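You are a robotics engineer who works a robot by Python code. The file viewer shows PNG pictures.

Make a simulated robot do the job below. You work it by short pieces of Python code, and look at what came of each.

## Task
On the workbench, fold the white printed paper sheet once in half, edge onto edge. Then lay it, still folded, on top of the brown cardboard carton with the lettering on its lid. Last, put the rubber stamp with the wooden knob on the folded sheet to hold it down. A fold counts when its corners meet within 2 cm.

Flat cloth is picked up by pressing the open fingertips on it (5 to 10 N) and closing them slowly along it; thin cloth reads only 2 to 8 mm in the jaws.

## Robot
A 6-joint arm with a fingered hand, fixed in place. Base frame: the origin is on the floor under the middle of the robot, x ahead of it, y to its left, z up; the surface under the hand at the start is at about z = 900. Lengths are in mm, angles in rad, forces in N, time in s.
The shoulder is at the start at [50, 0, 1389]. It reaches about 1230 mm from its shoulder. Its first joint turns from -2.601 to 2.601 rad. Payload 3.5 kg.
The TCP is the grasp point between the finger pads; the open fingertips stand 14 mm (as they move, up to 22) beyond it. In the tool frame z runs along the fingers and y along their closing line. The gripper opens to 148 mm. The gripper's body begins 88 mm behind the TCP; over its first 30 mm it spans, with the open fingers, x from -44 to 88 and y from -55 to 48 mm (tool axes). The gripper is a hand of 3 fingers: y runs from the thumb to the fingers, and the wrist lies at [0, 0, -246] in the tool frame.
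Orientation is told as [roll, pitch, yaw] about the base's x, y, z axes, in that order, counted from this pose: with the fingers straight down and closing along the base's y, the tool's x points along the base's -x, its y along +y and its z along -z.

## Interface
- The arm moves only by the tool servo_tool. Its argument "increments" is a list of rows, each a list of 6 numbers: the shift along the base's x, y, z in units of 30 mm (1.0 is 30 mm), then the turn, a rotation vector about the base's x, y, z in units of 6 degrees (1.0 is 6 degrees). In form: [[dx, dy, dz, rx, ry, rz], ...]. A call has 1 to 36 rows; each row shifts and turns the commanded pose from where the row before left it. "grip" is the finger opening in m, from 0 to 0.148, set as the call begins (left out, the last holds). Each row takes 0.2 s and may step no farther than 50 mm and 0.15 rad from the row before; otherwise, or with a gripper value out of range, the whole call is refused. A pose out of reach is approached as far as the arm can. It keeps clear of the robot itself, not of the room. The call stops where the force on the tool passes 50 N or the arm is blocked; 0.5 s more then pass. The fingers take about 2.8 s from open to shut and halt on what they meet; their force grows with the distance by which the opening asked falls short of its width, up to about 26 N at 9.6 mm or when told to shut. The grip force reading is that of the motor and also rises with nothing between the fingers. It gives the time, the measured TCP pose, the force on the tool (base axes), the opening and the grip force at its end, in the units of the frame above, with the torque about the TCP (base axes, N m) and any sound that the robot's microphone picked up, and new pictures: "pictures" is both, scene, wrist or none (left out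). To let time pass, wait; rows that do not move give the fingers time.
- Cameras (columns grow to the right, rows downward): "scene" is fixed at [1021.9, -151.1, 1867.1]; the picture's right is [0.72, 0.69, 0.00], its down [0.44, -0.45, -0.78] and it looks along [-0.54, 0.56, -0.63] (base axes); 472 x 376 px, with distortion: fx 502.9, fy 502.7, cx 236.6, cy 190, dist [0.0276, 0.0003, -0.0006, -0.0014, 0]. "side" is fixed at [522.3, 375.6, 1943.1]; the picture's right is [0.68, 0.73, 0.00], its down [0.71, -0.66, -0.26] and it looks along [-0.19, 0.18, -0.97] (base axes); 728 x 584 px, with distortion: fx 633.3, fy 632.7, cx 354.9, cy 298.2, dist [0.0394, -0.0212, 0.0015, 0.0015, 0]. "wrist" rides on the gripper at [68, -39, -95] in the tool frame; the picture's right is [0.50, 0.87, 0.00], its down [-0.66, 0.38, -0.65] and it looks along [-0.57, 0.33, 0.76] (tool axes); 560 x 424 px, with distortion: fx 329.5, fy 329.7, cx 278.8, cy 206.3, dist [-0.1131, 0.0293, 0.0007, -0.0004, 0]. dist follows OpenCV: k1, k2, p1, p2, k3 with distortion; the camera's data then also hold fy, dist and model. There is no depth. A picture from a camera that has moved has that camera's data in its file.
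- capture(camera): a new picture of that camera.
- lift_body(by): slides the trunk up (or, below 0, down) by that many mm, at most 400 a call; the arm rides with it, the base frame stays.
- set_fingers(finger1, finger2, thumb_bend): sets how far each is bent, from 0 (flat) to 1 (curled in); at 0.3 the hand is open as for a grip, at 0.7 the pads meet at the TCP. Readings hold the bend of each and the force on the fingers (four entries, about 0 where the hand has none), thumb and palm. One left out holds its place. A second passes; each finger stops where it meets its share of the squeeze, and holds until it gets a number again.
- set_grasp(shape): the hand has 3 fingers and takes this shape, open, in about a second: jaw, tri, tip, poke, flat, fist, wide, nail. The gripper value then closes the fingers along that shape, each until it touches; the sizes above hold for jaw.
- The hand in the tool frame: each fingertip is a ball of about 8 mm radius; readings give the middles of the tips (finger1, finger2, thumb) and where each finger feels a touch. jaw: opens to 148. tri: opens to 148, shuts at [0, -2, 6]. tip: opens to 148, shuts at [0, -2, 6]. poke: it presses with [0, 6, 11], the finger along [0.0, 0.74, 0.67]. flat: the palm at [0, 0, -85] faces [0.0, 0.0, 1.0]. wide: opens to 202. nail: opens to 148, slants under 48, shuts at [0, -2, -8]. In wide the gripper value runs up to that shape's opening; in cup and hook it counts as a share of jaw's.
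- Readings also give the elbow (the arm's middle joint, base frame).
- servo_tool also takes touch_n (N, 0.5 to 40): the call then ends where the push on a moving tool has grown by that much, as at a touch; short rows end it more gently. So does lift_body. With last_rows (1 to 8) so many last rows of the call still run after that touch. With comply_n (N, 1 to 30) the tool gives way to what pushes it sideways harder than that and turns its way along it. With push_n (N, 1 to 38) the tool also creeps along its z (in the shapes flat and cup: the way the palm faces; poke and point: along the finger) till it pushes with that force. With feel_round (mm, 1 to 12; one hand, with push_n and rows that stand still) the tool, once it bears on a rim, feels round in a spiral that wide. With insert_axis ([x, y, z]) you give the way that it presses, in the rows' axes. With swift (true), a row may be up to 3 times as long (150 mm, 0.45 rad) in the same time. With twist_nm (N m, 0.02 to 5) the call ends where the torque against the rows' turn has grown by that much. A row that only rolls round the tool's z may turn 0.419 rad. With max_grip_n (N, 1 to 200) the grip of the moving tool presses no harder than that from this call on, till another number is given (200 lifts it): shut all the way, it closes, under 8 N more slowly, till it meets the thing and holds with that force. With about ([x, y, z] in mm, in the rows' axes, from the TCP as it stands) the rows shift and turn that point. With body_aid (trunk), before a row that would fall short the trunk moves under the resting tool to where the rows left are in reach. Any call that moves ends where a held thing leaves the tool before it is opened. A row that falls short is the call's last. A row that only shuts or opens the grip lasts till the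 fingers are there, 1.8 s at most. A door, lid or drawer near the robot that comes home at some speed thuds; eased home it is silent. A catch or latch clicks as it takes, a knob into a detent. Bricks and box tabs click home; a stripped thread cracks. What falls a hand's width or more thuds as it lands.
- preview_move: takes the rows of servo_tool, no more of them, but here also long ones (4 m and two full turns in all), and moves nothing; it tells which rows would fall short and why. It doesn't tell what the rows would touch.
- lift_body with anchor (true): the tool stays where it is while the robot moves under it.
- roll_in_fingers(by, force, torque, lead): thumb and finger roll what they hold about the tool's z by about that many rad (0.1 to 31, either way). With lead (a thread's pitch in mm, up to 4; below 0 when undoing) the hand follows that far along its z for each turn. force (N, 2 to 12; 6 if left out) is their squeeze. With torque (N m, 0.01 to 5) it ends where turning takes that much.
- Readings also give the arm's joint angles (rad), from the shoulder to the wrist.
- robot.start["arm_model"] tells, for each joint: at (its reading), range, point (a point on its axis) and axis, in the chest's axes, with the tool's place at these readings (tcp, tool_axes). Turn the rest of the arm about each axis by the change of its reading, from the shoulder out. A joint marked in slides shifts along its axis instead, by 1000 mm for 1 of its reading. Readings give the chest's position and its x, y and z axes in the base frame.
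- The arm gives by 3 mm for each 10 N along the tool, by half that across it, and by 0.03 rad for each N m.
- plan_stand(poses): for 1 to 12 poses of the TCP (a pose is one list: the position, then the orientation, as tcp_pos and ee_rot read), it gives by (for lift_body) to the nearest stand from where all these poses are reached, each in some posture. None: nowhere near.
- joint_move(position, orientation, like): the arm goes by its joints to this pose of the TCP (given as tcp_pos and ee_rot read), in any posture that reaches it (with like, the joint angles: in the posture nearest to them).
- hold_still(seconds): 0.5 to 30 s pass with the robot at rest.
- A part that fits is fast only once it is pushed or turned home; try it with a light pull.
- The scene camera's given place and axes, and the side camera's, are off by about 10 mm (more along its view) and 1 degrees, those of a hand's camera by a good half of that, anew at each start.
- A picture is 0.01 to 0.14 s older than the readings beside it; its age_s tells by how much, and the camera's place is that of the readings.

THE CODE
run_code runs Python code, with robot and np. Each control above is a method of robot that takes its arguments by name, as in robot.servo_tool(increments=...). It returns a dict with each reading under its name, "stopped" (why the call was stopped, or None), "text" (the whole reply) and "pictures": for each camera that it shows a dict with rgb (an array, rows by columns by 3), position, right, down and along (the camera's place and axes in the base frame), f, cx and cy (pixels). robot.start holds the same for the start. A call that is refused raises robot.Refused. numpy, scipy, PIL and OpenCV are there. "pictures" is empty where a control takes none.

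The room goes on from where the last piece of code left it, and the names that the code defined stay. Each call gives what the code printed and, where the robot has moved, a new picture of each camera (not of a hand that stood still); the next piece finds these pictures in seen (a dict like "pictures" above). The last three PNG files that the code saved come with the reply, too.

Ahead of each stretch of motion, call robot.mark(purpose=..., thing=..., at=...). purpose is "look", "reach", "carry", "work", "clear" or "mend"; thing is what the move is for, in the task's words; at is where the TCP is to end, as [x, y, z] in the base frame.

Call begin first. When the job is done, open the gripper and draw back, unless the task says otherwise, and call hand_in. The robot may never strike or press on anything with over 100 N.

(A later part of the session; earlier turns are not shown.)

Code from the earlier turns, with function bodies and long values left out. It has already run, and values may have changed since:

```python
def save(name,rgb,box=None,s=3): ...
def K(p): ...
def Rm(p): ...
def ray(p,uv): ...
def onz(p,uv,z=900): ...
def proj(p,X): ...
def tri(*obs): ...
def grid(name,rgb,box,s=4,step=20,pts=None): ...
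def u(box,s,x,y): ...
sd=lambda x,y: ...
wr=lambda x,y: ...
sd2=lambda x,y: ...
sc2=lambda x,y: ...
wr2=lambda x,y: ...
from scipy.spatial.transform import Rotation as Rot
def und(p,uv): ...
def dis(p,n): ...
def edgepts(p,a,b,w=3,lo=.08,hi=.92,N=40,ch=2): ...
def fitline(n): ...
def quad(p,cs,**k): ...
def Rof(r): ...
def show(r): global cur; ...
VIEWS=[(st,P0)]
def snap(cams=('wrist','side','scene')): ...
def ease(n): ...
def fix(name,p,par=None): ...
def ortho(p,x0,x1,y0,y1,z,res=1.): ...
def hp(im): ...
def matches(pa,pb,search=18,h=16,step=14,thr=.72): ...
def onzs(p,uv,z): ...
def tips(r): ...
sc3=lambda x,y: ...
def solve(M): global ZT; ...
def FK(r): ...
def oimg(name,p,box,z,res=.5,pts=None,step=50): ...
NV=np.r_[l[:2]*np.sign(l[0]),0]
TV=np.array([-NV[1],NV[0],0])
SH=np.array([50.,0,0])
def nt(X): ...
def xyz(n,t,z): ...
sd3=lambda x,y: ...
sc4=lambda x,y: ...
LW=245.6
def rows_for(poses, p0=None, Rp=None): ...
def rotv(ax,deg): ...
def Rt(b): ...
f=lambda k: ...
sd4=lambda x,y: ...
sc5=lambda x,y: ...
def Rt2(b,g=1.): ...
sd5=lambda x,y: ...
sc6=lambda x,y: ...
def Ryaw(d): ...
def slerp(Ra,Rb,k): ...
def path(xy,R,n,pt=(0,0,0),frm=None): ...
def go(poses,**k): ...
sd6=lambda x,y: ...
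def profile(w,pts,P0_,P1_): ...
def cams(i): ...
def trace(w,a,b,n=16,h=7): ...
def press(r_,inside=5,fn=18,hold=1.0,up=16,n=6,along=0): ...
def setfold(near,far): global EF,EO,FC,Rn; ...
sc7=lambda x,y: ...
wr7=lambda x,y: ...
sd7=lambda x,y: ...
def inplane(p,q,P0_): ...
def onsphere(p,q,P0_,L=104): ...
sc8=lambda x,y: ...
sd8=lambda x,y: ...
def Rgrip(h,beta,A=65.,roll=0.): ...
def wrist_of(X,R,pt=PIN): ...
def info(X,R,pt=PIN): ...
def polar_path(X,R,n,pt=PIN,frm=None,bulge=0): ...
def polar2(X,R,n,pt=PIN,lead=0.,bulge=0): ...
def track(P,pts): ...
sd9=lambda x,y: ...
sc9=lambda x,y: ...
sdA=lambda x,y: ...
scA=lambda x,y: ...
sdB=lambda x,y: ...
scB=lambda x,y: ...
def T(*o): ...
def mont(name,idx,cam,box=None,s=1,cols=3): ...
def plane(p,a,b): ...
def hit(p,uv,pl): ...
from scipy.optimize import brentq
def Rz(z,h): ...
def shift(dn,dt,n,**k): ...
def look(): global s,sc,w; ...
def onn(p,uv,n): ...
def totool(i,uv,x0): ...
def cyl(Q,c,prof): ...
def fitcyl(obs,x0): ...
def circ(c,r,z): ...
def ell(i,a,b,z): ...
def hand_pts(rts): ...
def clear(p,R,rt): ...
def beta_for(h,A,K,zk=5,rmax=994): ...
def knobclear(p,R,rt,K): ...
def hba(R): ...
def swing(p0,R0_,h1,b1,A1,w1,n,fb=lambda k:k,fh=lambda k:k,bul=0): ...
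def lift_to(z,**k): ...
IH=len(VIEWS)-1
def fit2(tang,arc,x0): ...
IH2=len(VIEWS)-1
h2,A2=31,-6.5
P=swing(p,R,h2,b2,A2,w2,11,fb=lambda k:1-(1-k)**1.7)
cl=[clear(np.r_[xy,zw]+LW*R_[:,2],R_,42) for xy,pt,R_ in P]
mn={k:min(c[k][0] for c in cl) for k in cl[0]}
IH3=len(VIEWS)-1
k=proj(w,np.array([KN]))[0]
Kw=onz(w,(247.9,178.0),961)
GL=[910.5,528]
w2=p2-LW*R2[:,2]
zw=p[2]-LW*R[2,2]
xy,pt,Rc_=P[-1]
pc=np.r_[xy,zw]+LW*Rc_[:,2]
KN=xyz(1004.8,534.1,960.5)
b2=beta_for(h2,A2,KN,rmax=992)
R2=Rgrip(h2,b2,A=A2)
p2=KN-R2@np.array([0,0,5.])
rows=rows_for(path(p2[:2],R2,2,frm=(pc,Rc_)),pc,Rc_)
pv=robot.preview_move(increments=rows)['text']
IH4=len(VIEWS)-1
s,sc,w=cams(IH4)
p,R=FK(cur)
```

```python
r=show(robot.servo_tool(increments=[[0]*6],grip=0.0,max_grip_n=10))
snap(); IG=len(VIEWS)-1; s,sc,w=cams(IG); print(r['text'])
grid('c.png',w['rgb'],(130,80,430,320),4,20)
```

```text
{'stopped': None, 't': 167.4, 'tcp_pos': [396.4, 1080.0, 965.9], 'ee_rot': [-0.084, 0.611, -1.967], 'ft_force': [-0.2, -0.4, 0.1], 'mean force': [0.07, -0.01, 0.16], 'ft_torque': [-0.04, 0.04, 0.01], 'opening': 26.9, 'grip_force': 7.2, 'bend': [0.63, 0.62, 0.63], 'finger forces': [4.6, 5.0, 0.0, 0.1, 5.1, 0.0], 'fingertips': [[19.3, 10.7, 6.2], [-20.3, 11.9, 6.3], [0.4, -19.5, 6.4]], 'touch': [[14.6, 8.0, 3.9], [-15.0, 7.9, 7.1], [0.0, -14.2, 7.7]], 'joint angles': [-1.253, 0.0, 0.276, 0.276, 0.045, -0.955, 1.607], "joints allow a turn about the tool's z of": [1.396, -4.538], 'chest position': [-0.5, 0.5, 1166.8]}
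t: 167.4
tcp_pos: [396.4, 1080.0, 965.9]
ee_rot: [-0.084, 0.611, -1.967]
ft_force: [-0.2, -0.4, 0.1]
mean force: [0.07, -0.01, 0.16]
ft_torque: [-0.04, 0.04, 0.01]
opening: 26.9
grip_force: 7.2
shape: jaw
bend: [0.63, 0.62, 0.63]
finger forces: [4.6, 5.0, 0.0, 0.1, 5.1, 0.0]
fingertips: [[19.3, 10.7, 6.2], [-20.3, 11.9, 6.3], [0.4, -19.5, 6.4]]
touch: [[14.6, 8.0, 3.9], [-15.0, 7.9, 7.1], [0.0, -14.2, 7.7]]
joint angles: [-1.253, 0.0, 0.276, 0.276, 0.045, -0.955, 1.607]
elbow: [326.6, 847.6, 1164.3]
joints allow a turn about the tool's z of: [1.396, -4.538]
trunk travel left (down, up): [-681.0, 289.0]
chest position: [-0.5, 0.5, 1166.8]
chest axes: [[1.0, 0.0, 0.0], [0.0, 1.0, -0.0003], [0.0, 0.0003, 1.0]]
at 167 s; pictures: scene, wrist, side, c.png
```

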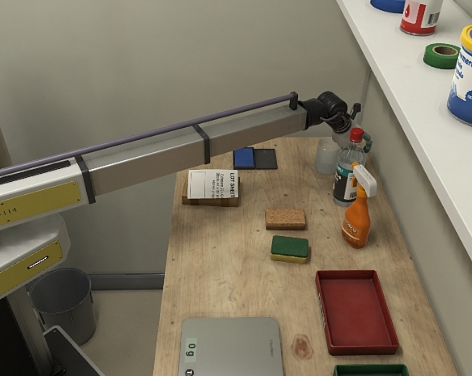

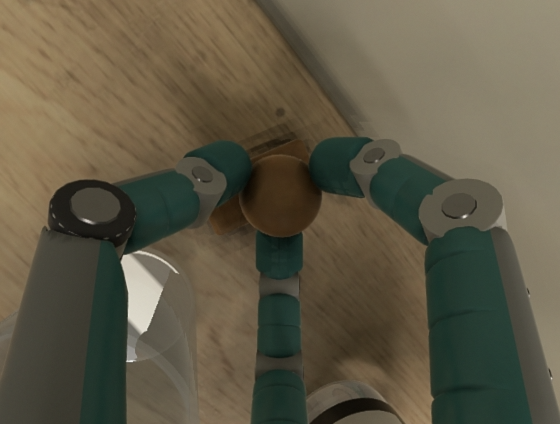

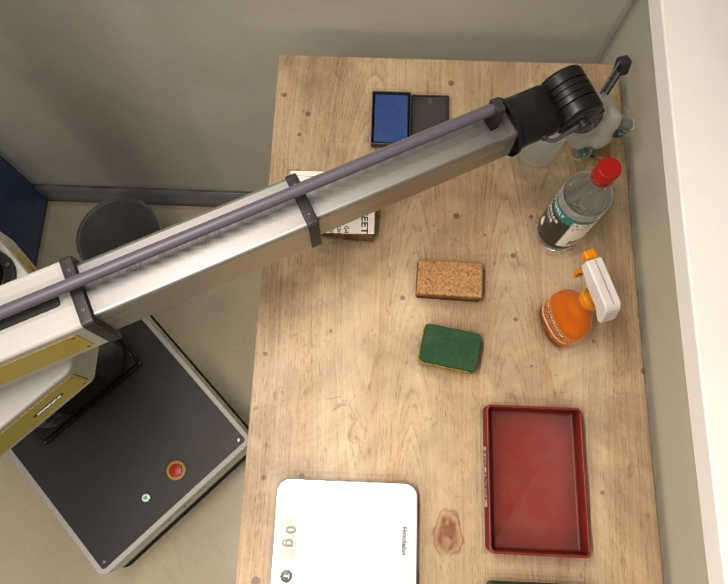

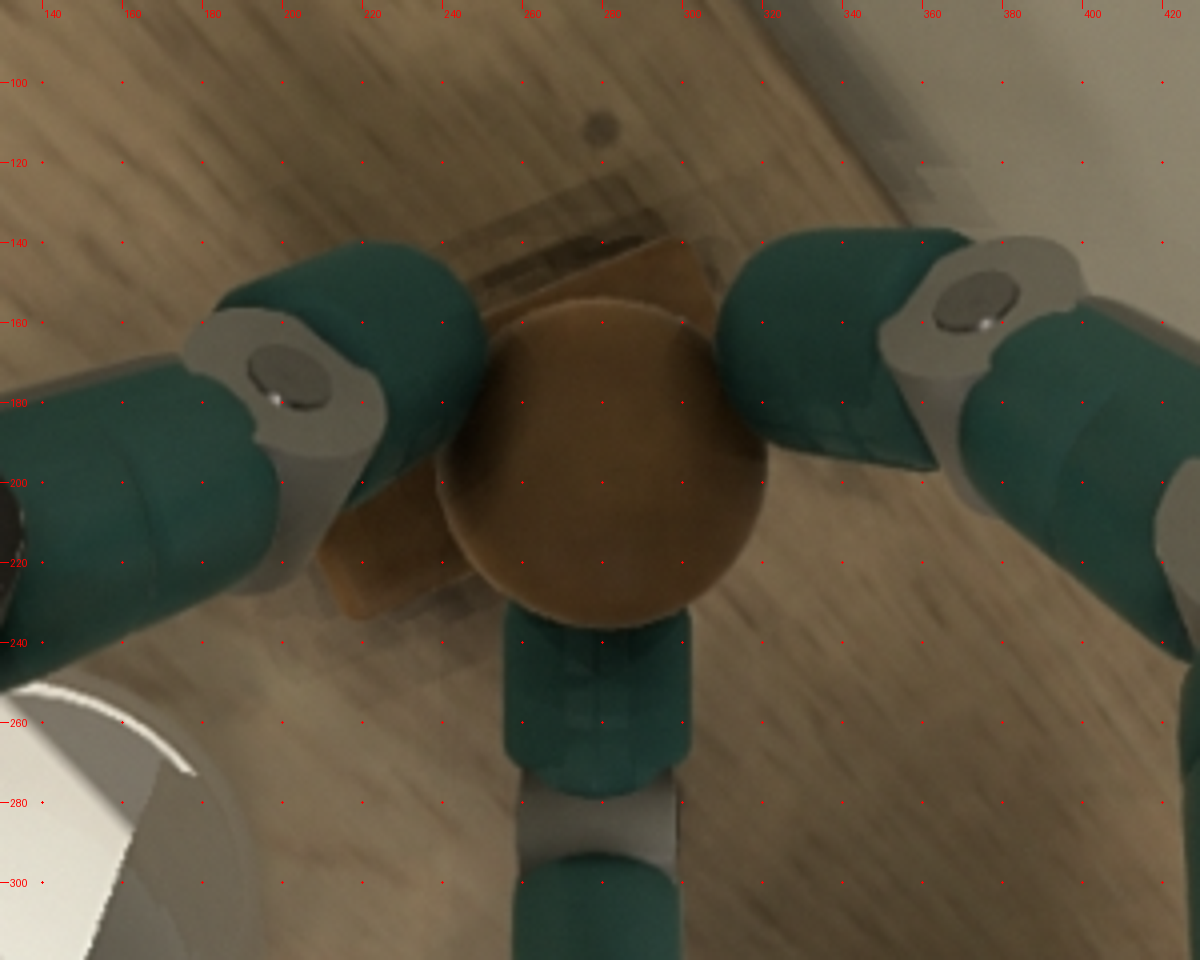

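```python
pGrip,RGrip=FK(cur)
s1,sc1,w1=cams(IH)
robot.mark(purpose='carry',thing='rubber stamp',at=[float(v) for v in xyz(550,410,1002)])
show(robot.lift_body(by=122))
snap(); IL=len(VIEWS)-1; s,sc,w=cams(IL)
grid('a.png',s1['rgb'],(265,155,395,255),8,10)
grid('b.png',sc['rgb'],(172,160,252,215),13,10)
grid('c.png',w['rgb'],(130,80,430,320),4,20)
```

```text
{'stopped': None, 't': 169.3, 'tcp_pos': [396.1, 1080.2, 1087.6], 'ee_rot': [-0.076, 0.618, -1.965], 'ft_force': [0.1, 0.3, -0.9], 'ft_torque': [0.02, 0.0, -0.01], 'opening': 27.1, 'grip_force': 7.5, 'bend': [0.63, 0.62, 0.63], 'finger forces': [5.7, 6.1, 0.0, 0.0, 6.1, 0.0], 'fingertips': [[17.9, 10.6, 4.5], [-18.8, 11.5, 5.9], [0.4, -19.5, 6.4]], 'touch': [[14.4, 7.4, 4.2], [-15.6, 8.1, 7.7], [0.2, -13.8, 6.4]], 'joint angles': [-1.253, 0.0, 0.276, 0.276, 0.042, -0.949, 1.609], 'chest position': [-0.2, 1.0, 1287.7]}
at 169 s; pictures: scene, wrist, side, a.png, b.png, c.png
```

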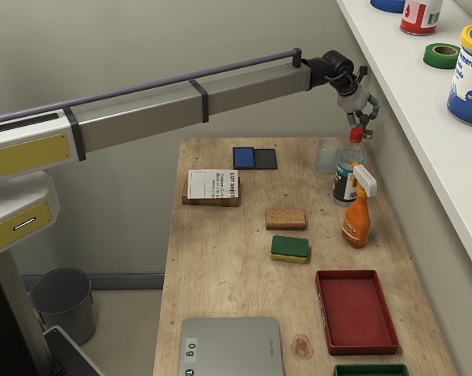

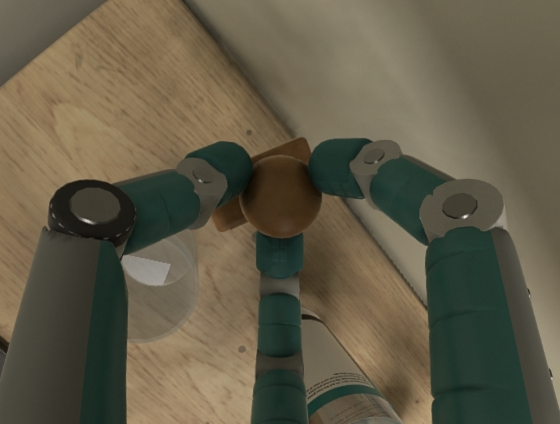

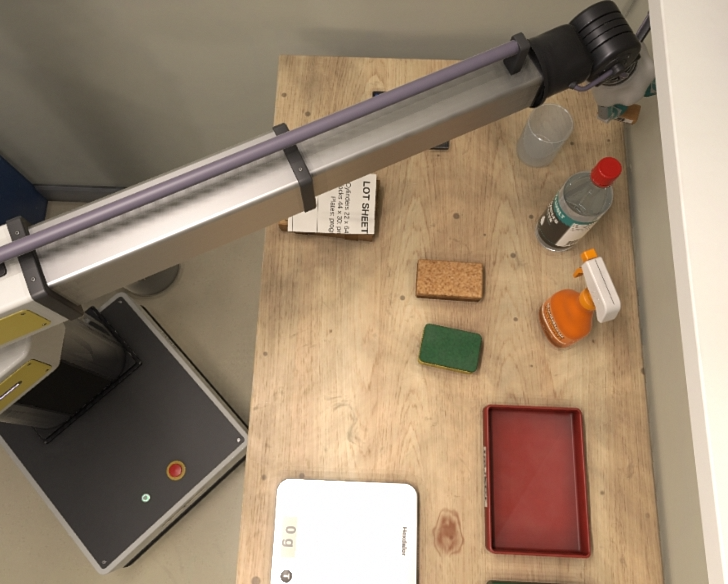

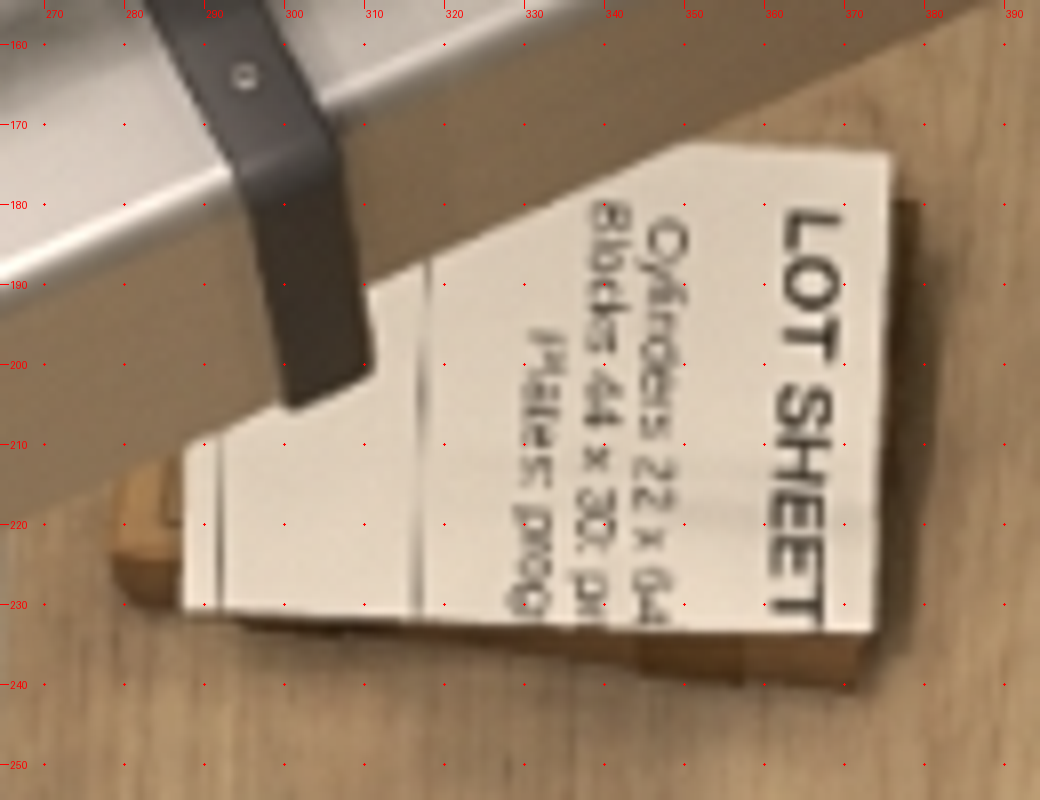

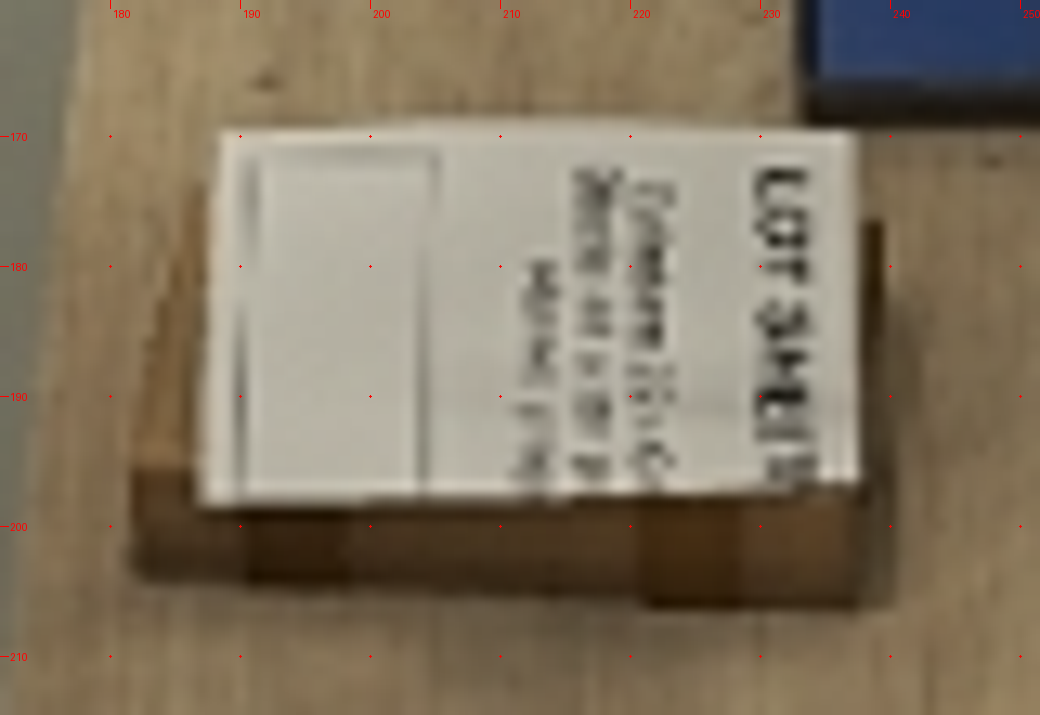

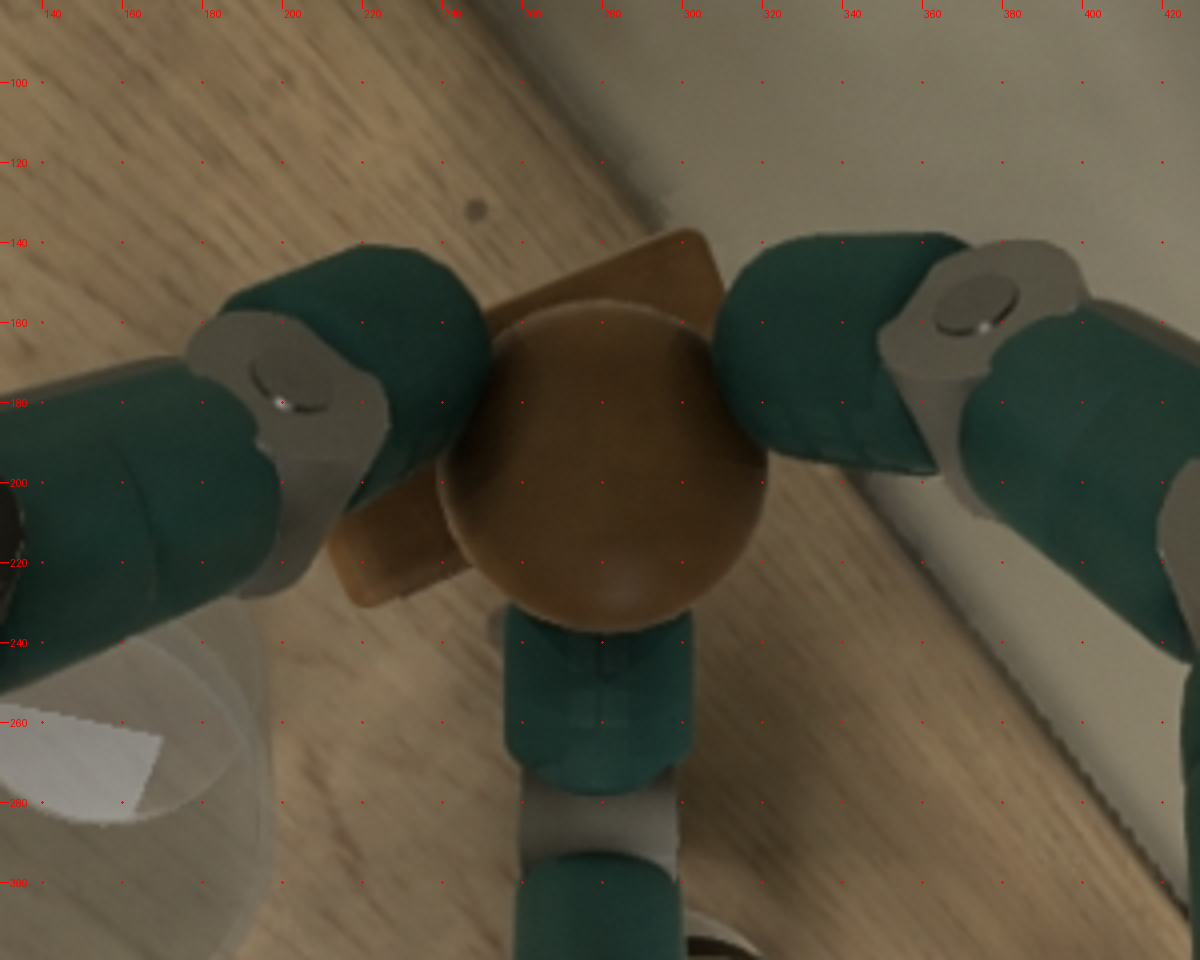

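```python
print('fold',T((s1,(287.4,231.0)),(sc,(186.7,198.3))),T((s1,(373.7,233.6)),(sc,(237.6,196.4))),'top',T((s1,(375.8,173.6)),(sc,(237.4,169.5))))
def stamp_axis(i,kpx,bpx,dk=127.):
    wv=cams(i)[2]; o,d=ray(wv,kpx); Kc=o+d*dk; o,e=ray(wv,bpx)
    lam=brentq(lambda l:np.linalg.norm(o+e*l-Kc)-41.5,dk+15,dk+80); a=Kc-(o+e*lam); a/=np.linalg.norm(a)
    p,R=FK(VIEWS[i][0]); return R.T@(Kc-p),R.T@a,np.degrees([a@NV,a@TV])
a0=stamp_axis(IH4,(273.2,192.7),(254,185.2)); a1=stamp_axis(IL,(280,196),(262.2,183.8)); print(a0,a1)
lean=np.radians(a1[2]-a0[2]); axw=lean[0]*NV+lean[1]*TV+np.array([0,0,1.]); axw/=np.linalg.norm(axw)
p,R=FK(cur); up_t=R.T@axw
v=np.cross(axw,[0,0,1]); Rlev=Rot.from_rotvec(v).as_matrix()@R
RP=rotv([0,0,1],15)@Rlev; FOOT=a1[0]-60.5*up_t
XP=xyz(548,404,935); print(hba(RP),info(XP,RP,FOOT))
P=path(XP[:2],RP,20,pt=FOOT)
zw=p[2]-LW*R[2,2]
for xy,pt,R_ in P[:8]:
    q=np.r_[xy-(R_@pt)[:2],zw+LW*R_[2,2]]; print(nt(q+R_@FOOT),clear(q,R_,22))
robot.mark(purpose='carry',thing='rubber stamp',at=[float(v) for v in XP-RP@FOOT])
go(P)
p,R=FK(cur); print(nt(p+R@FOOT))
look()
```

```text
fold (array([475.8, 334.4, 934.1]), [0.1, 0.1]) (array([623.1, 332.2, 941.5]), [0.3, 0.3]) top (array([624. , 433.4, 963.2]), [0.7, 0.7])
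(array([-0.8,  0.6,  7.6]), array([ 0.6, -0. , -0.8]), array([ 0.9, -1.1])) (array([-1.1,  2.4,  6.7]), array([ 0.5, -0.1, -0.8]), array([-2.8, -1.8]))
(np.float64(47.63951561524876), np.float64(32.146635311682104), np.float64(-8.541767660405876)) (array([ 456.7,  307.2, 1209.8]), 550, 59)
[ 998.3  528.5 1020.8] {'bottle': (66, 'f150'), 'glass': (73, 'f150'), 'wall': (52, 'f30')}
[ 983.3  524.4 1020.5] {'bottle': (61, 'f150'), 'glass': (67, 'f150'), 'wall': (66, 'f30')}
[ 965.   519.3 1020.1] {'bottle': (59, 'f150'), 'glass': (63, 'f150'), 'wall': (84, 'f30')}
[ 943.8  513.5 1019.7] {'bottle': (59, 'f150'), 'glass': (62, 'f150'), 'wall': (105, 'f30')}
[ 920.1  506.9 1019.2] {'bottle': (65, 'f150'), 'glass': (62, 'f150'), 'wall': (128, 'f30')}
[ 894.3  499.8 1018.7] {'bottle': (75, 'f150'), 'glass': (63, 'f150'), 'wall': (153, 'f30')}
[ 866.9  492.2 1018.2] {'bottle': (88, 'f30'), 'glass': (71, 'f150'), 'wall': (179, 'f30')}
[ 838.2  484.3 1017.6] {'bottle': (97, 'f30'), 'glass': (86, 'f150'), 'wall': (207, 'f30')}
{'stopped': None, 't': 173.7, 'tcp_pos': [158.7, 669.7, 1080.6], 'ee_rot': [-0.091, 0.555, -1.711], 'ft_force': [0.0, -0.3, 0.1], 'ft_torque': [-0.01, -0.01, 0.01], 'opening': 27.2, 'grip_force': 7.0, 'bend': [0.63, 0.63, 0.63], 'finger forces': [5.2, 6.3, 0.0, 0.0, 6.5, 0.0], 'fingertips': [[19.3, 9.8, 4.8], [-19.3, 11.2, 5.1], [0.4, -19.5, 6.4]], 'touch': [[14.2, 6.8, 3.7], [-14.5, 8.3, 6.7], [0.1, -14.5, 7.2]], 'joint angles': [-1.363, 0.0, 0.054, 0.054, 0.15, -1.026, 1.436], "joints allow a turn about the tool's z of": [1.571, -4.363], 'chest position': [-0.4, 0.7, 1288.0]}
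[ 548.8  403.6 1013.7]
at 174 s; pictures: scene, wrist, side, a.png, b.png, c.png
```

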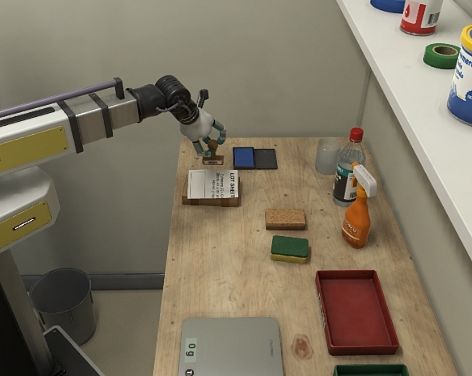

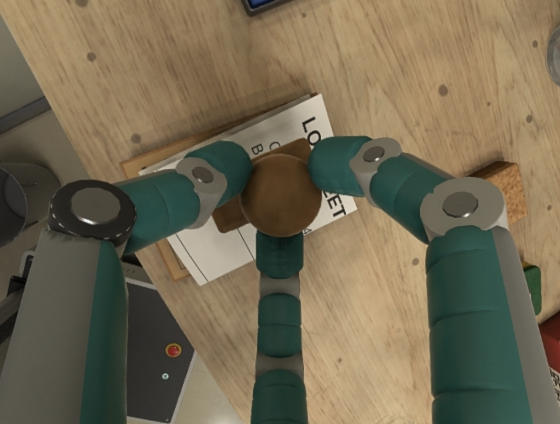

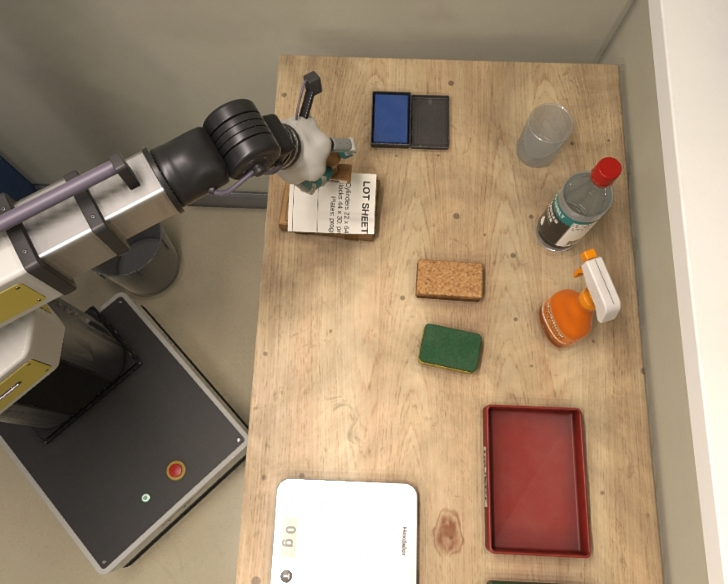

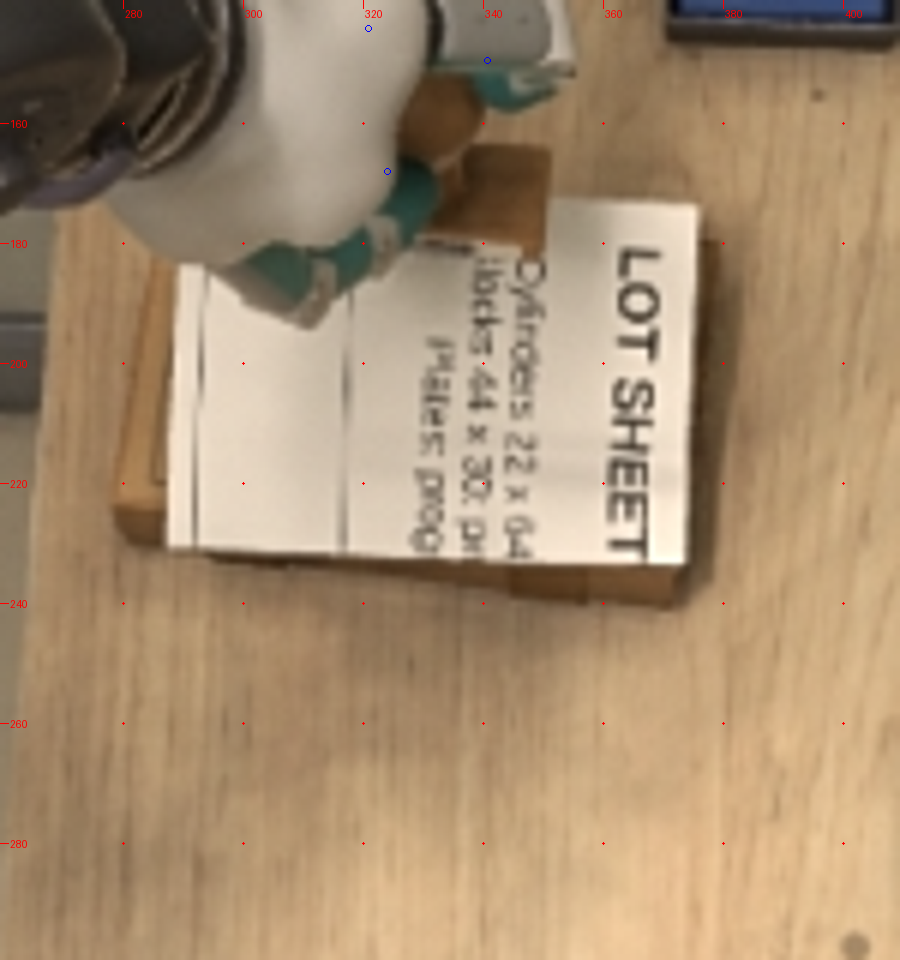

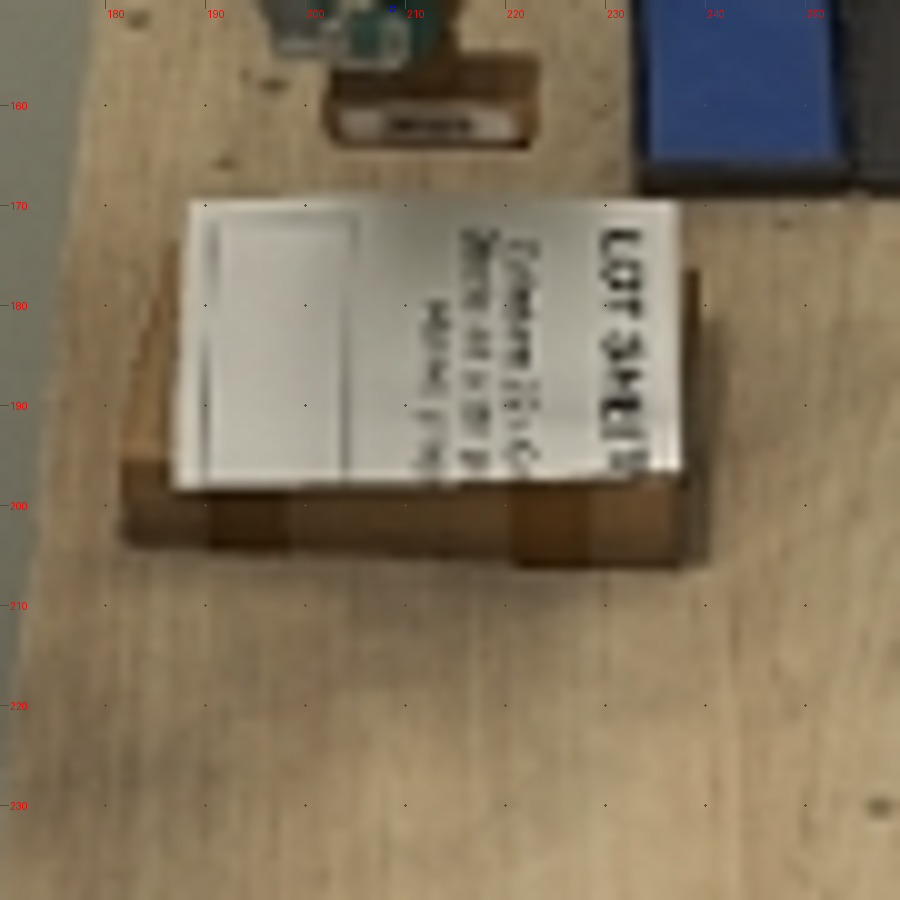

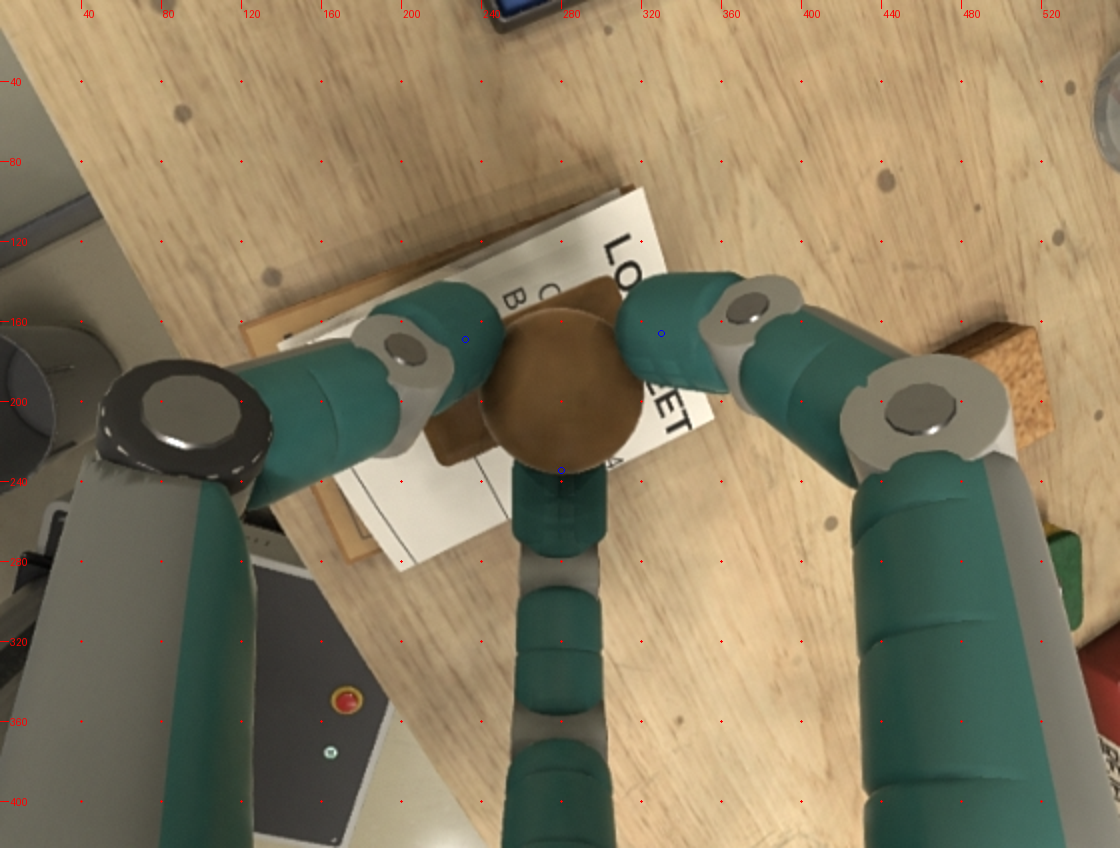

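```python
print(T((s,(351.2,163.8)),(sc,(223.4,155.3))),T((s,(350.3,182.5)),(sc,(222.6,164.3))))
show(robot.lift_body(by=-48))
show(robot.lift_body(by=-38,touch_n=2.0))
p,R=FK(cur); print(nt(p+R@FOOT))
look()
```

```text
(array([ 582.4,  415.7, 1028.1]), [0.4, 0.4]) (array([ 580.9,  389.4, 1014.8]), [0.7, 0.7])
{'stopped': None, 't': 174.9, 'tcp_pos': [160.9, 668.5, 1031.7], 'ee_rot': [-0.094, 0.555, -1.713], 'ft_force': [0.8, 0.6, -0.4], 'ft_torque': [0.02, -0.01, -0.01], 'opening': 26.5, 'grip_force': 7.3, 'bend': [0.63, 0.62, 0.63], 'finger forces': [4.2, 6.3, 0.0, 0.1, 6.5, 0.1], 'fingertips': [[19.1, 10.9, 5.2], [-20.2, 11.1, 6.0], [0.4, -19.5, 6.4]], 'touch': [[12.9, 8.5, 4.3], [-15.6, 7.6, 6.8], [0.4, -13.8, 7.0]], 'joint angles': [-1.361, 0.0, 0.054, 0.054, 0.152, -1.026, 1.435], 'chest position': [-0.9, 0.0, 1239.5]}
{'stopped': 'the force on the tool changed by as much as was asked; the commanded pose is now the measured one', 't': 177.6, 'tcp_pos': [158.8, 669.0, 999.5], 'ee_rot': [-0.094, 0.555, -1.713], 'ft_force': [0.9, 0.2, -0.2], 'ft_torque': [-0.02, 0.01, 0.03], 'opening': 27.4, 'grip_force': 10.2, 'bend': [0.63, 0.63, 0.64], 'finger forces': [7.0, 8.9, 0.0, 0.0, 9.4, 0.0], 'fingertips': [[19.0, 10.4, 4.5], [-17.8, 11.1, 5.4], [0.2, -18.3, 5.3]], 'touch': [[15.2, 7.5, 4.7], [-12.5, 9.2, 5.7], [0.0, -14.9, 5.7]], 'joint angles': [-1.361, 0.0, 0.054, 0.054, 0.15, -1.026, 1.435], 'chest position': [-0.2, 0.8, 1207.7]}
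[548.3 403.2 932.6]
at 178 s; pictures: scene, wrist, side, a.png, b.png, c.png
```

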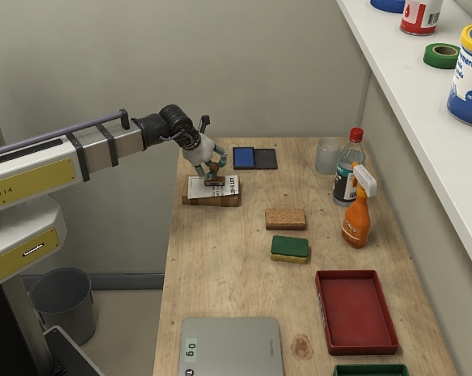

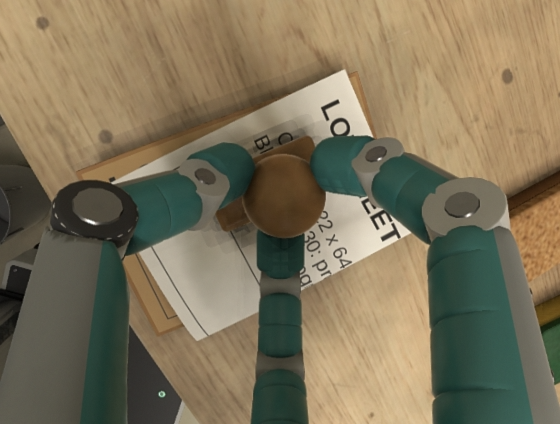

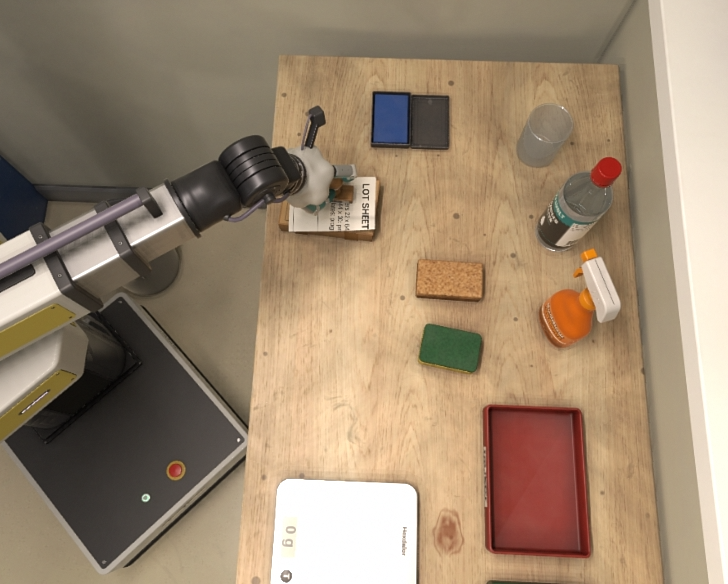

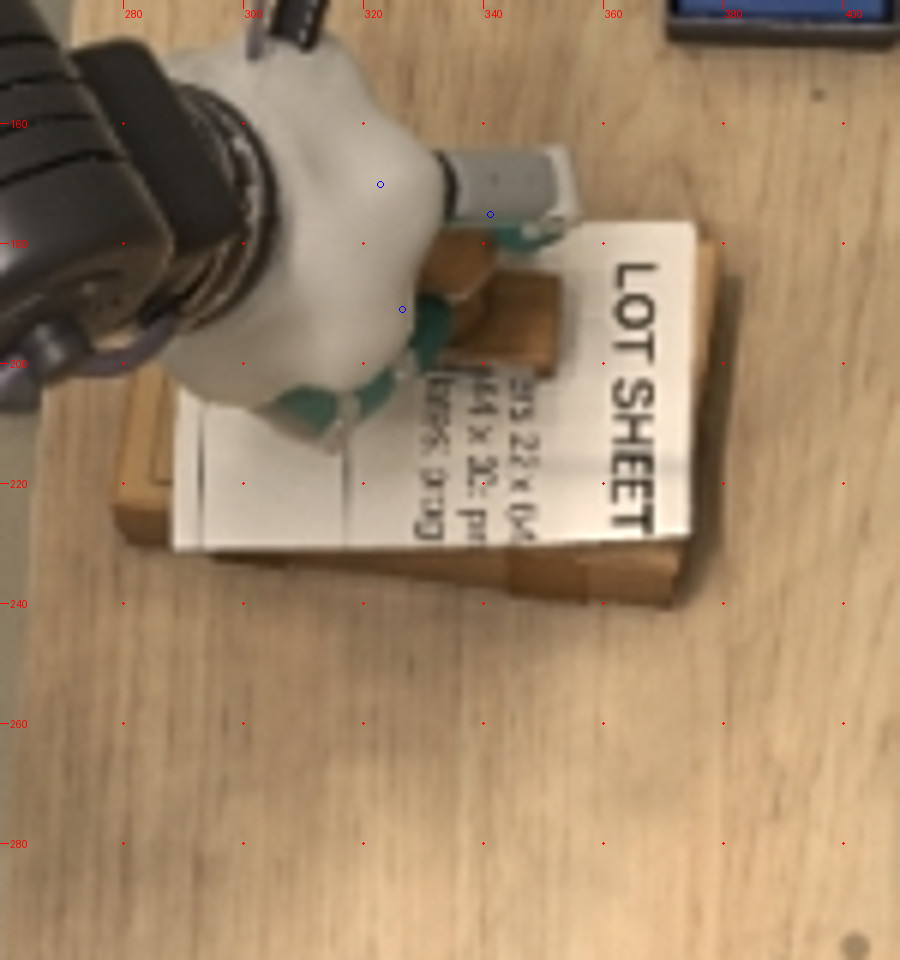

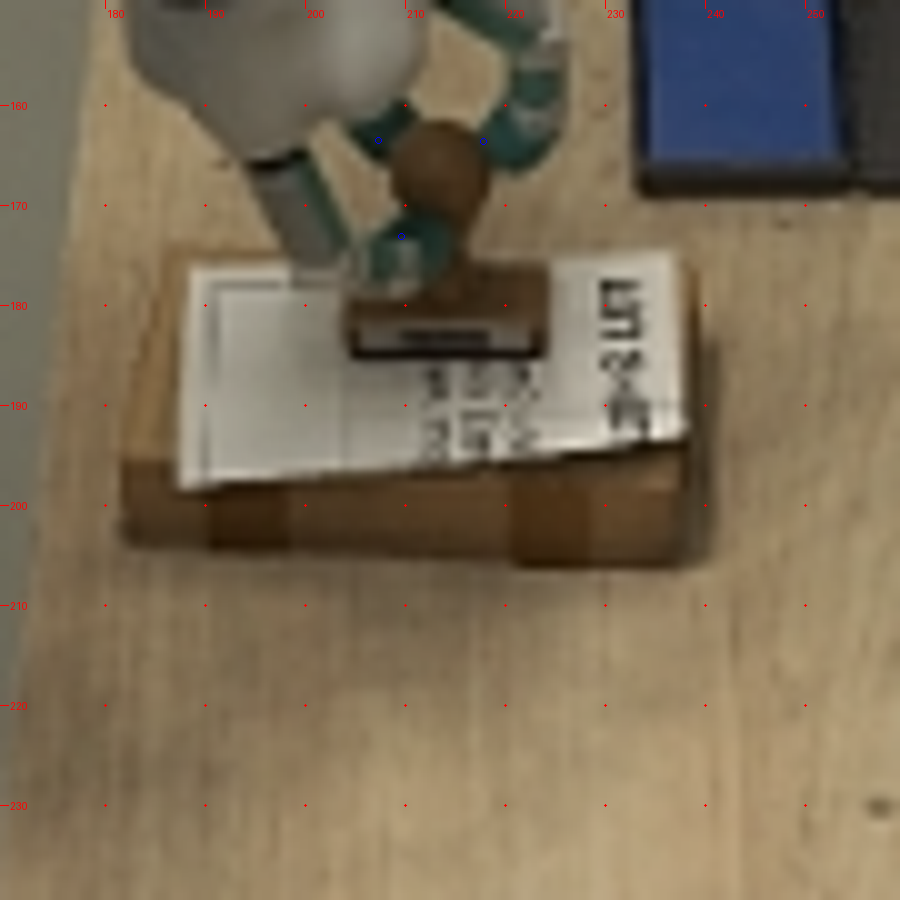

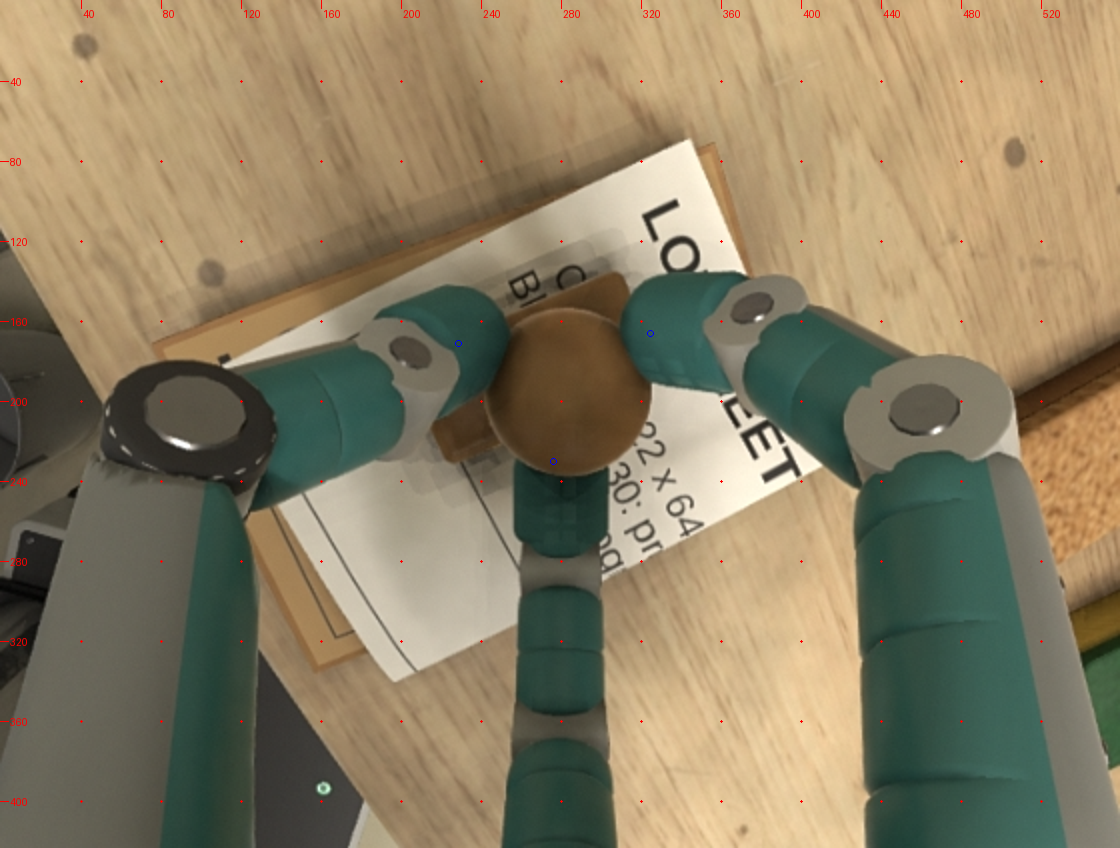

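```python
print('top +n',T((s,(375.3,176.4)),(sc,(236.6,174.5)),(w,(344.5,68.5))),'fold +n',T((s,(374.4,228.5)),(sc,(238.0,193.2))),'fold -n',T((s,(288.5,231.0)),(sc,(187.3,198.3)),(w,(196.5,340.5))))
p,R=FK(cur)
robot.mark(purpose='clear',thing='rubber stamp',at=[float(v) for v in p+[0,0,130]])
r=show(robot.servo_tool(increments=[[0]*6],grip=0.08))
snap(); s,sc,w=cams(len(VIEWS)-1)
p,R=FK(cur); Kn=onz(w,(283,195),996); print(knobclear(p,R,(cur['opening']+16)/2,Kn))
grid('b.png',sc['rgb'],(170,140,260,220),10,10)
grid('c.png',w['rgb'],(0,0,560,424),2,40)
```

```text
top +n (array([621.5, 439.9, 937.9]), [2.0, 1.7, 3.6]) fold +n (array([624.1, 338.9, 948. ]), [0.0, 0.0]) fold -n (array([476.5, 333.3, 936. ]), [1.6, 1.3, 2.7])
{'stopped': None, 't': 179.3, 'tcp_pos': [158.7, 669.1, 999.5], 'ee_rot': [-0.094, 0.555, -1.713], 'ft_force': [0.1, -0.7, 0.0], 'mean force': [0.09, 0.1, 0.03], 'ft_torque': [-0.04, 0.0, 0.0], 'opening': 79.3, 'grip_force': 0.2, 'bend': [0.49, 0.48, 0.49], 'finger forces': [0.1, 0.1, 0.0, 0.1, 0.1, 0.1], 'fingertips': [[41.3, 24.0, 6.1], [-41.2, 24.1, 5.7], [-0.2, -46.8, 6.9]], 'joint angles': [-1.361, 0.0, 0.054, 0.054, 0.15, -1.026, 1.435], "joints allow a turn about the tool's z of": [1.571, -4.363], 'chest position': [-0.2, 0.9, 1207.7]}
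13.0
at 179 s; pictures: scene, wrist, side, b.png, c.png
```

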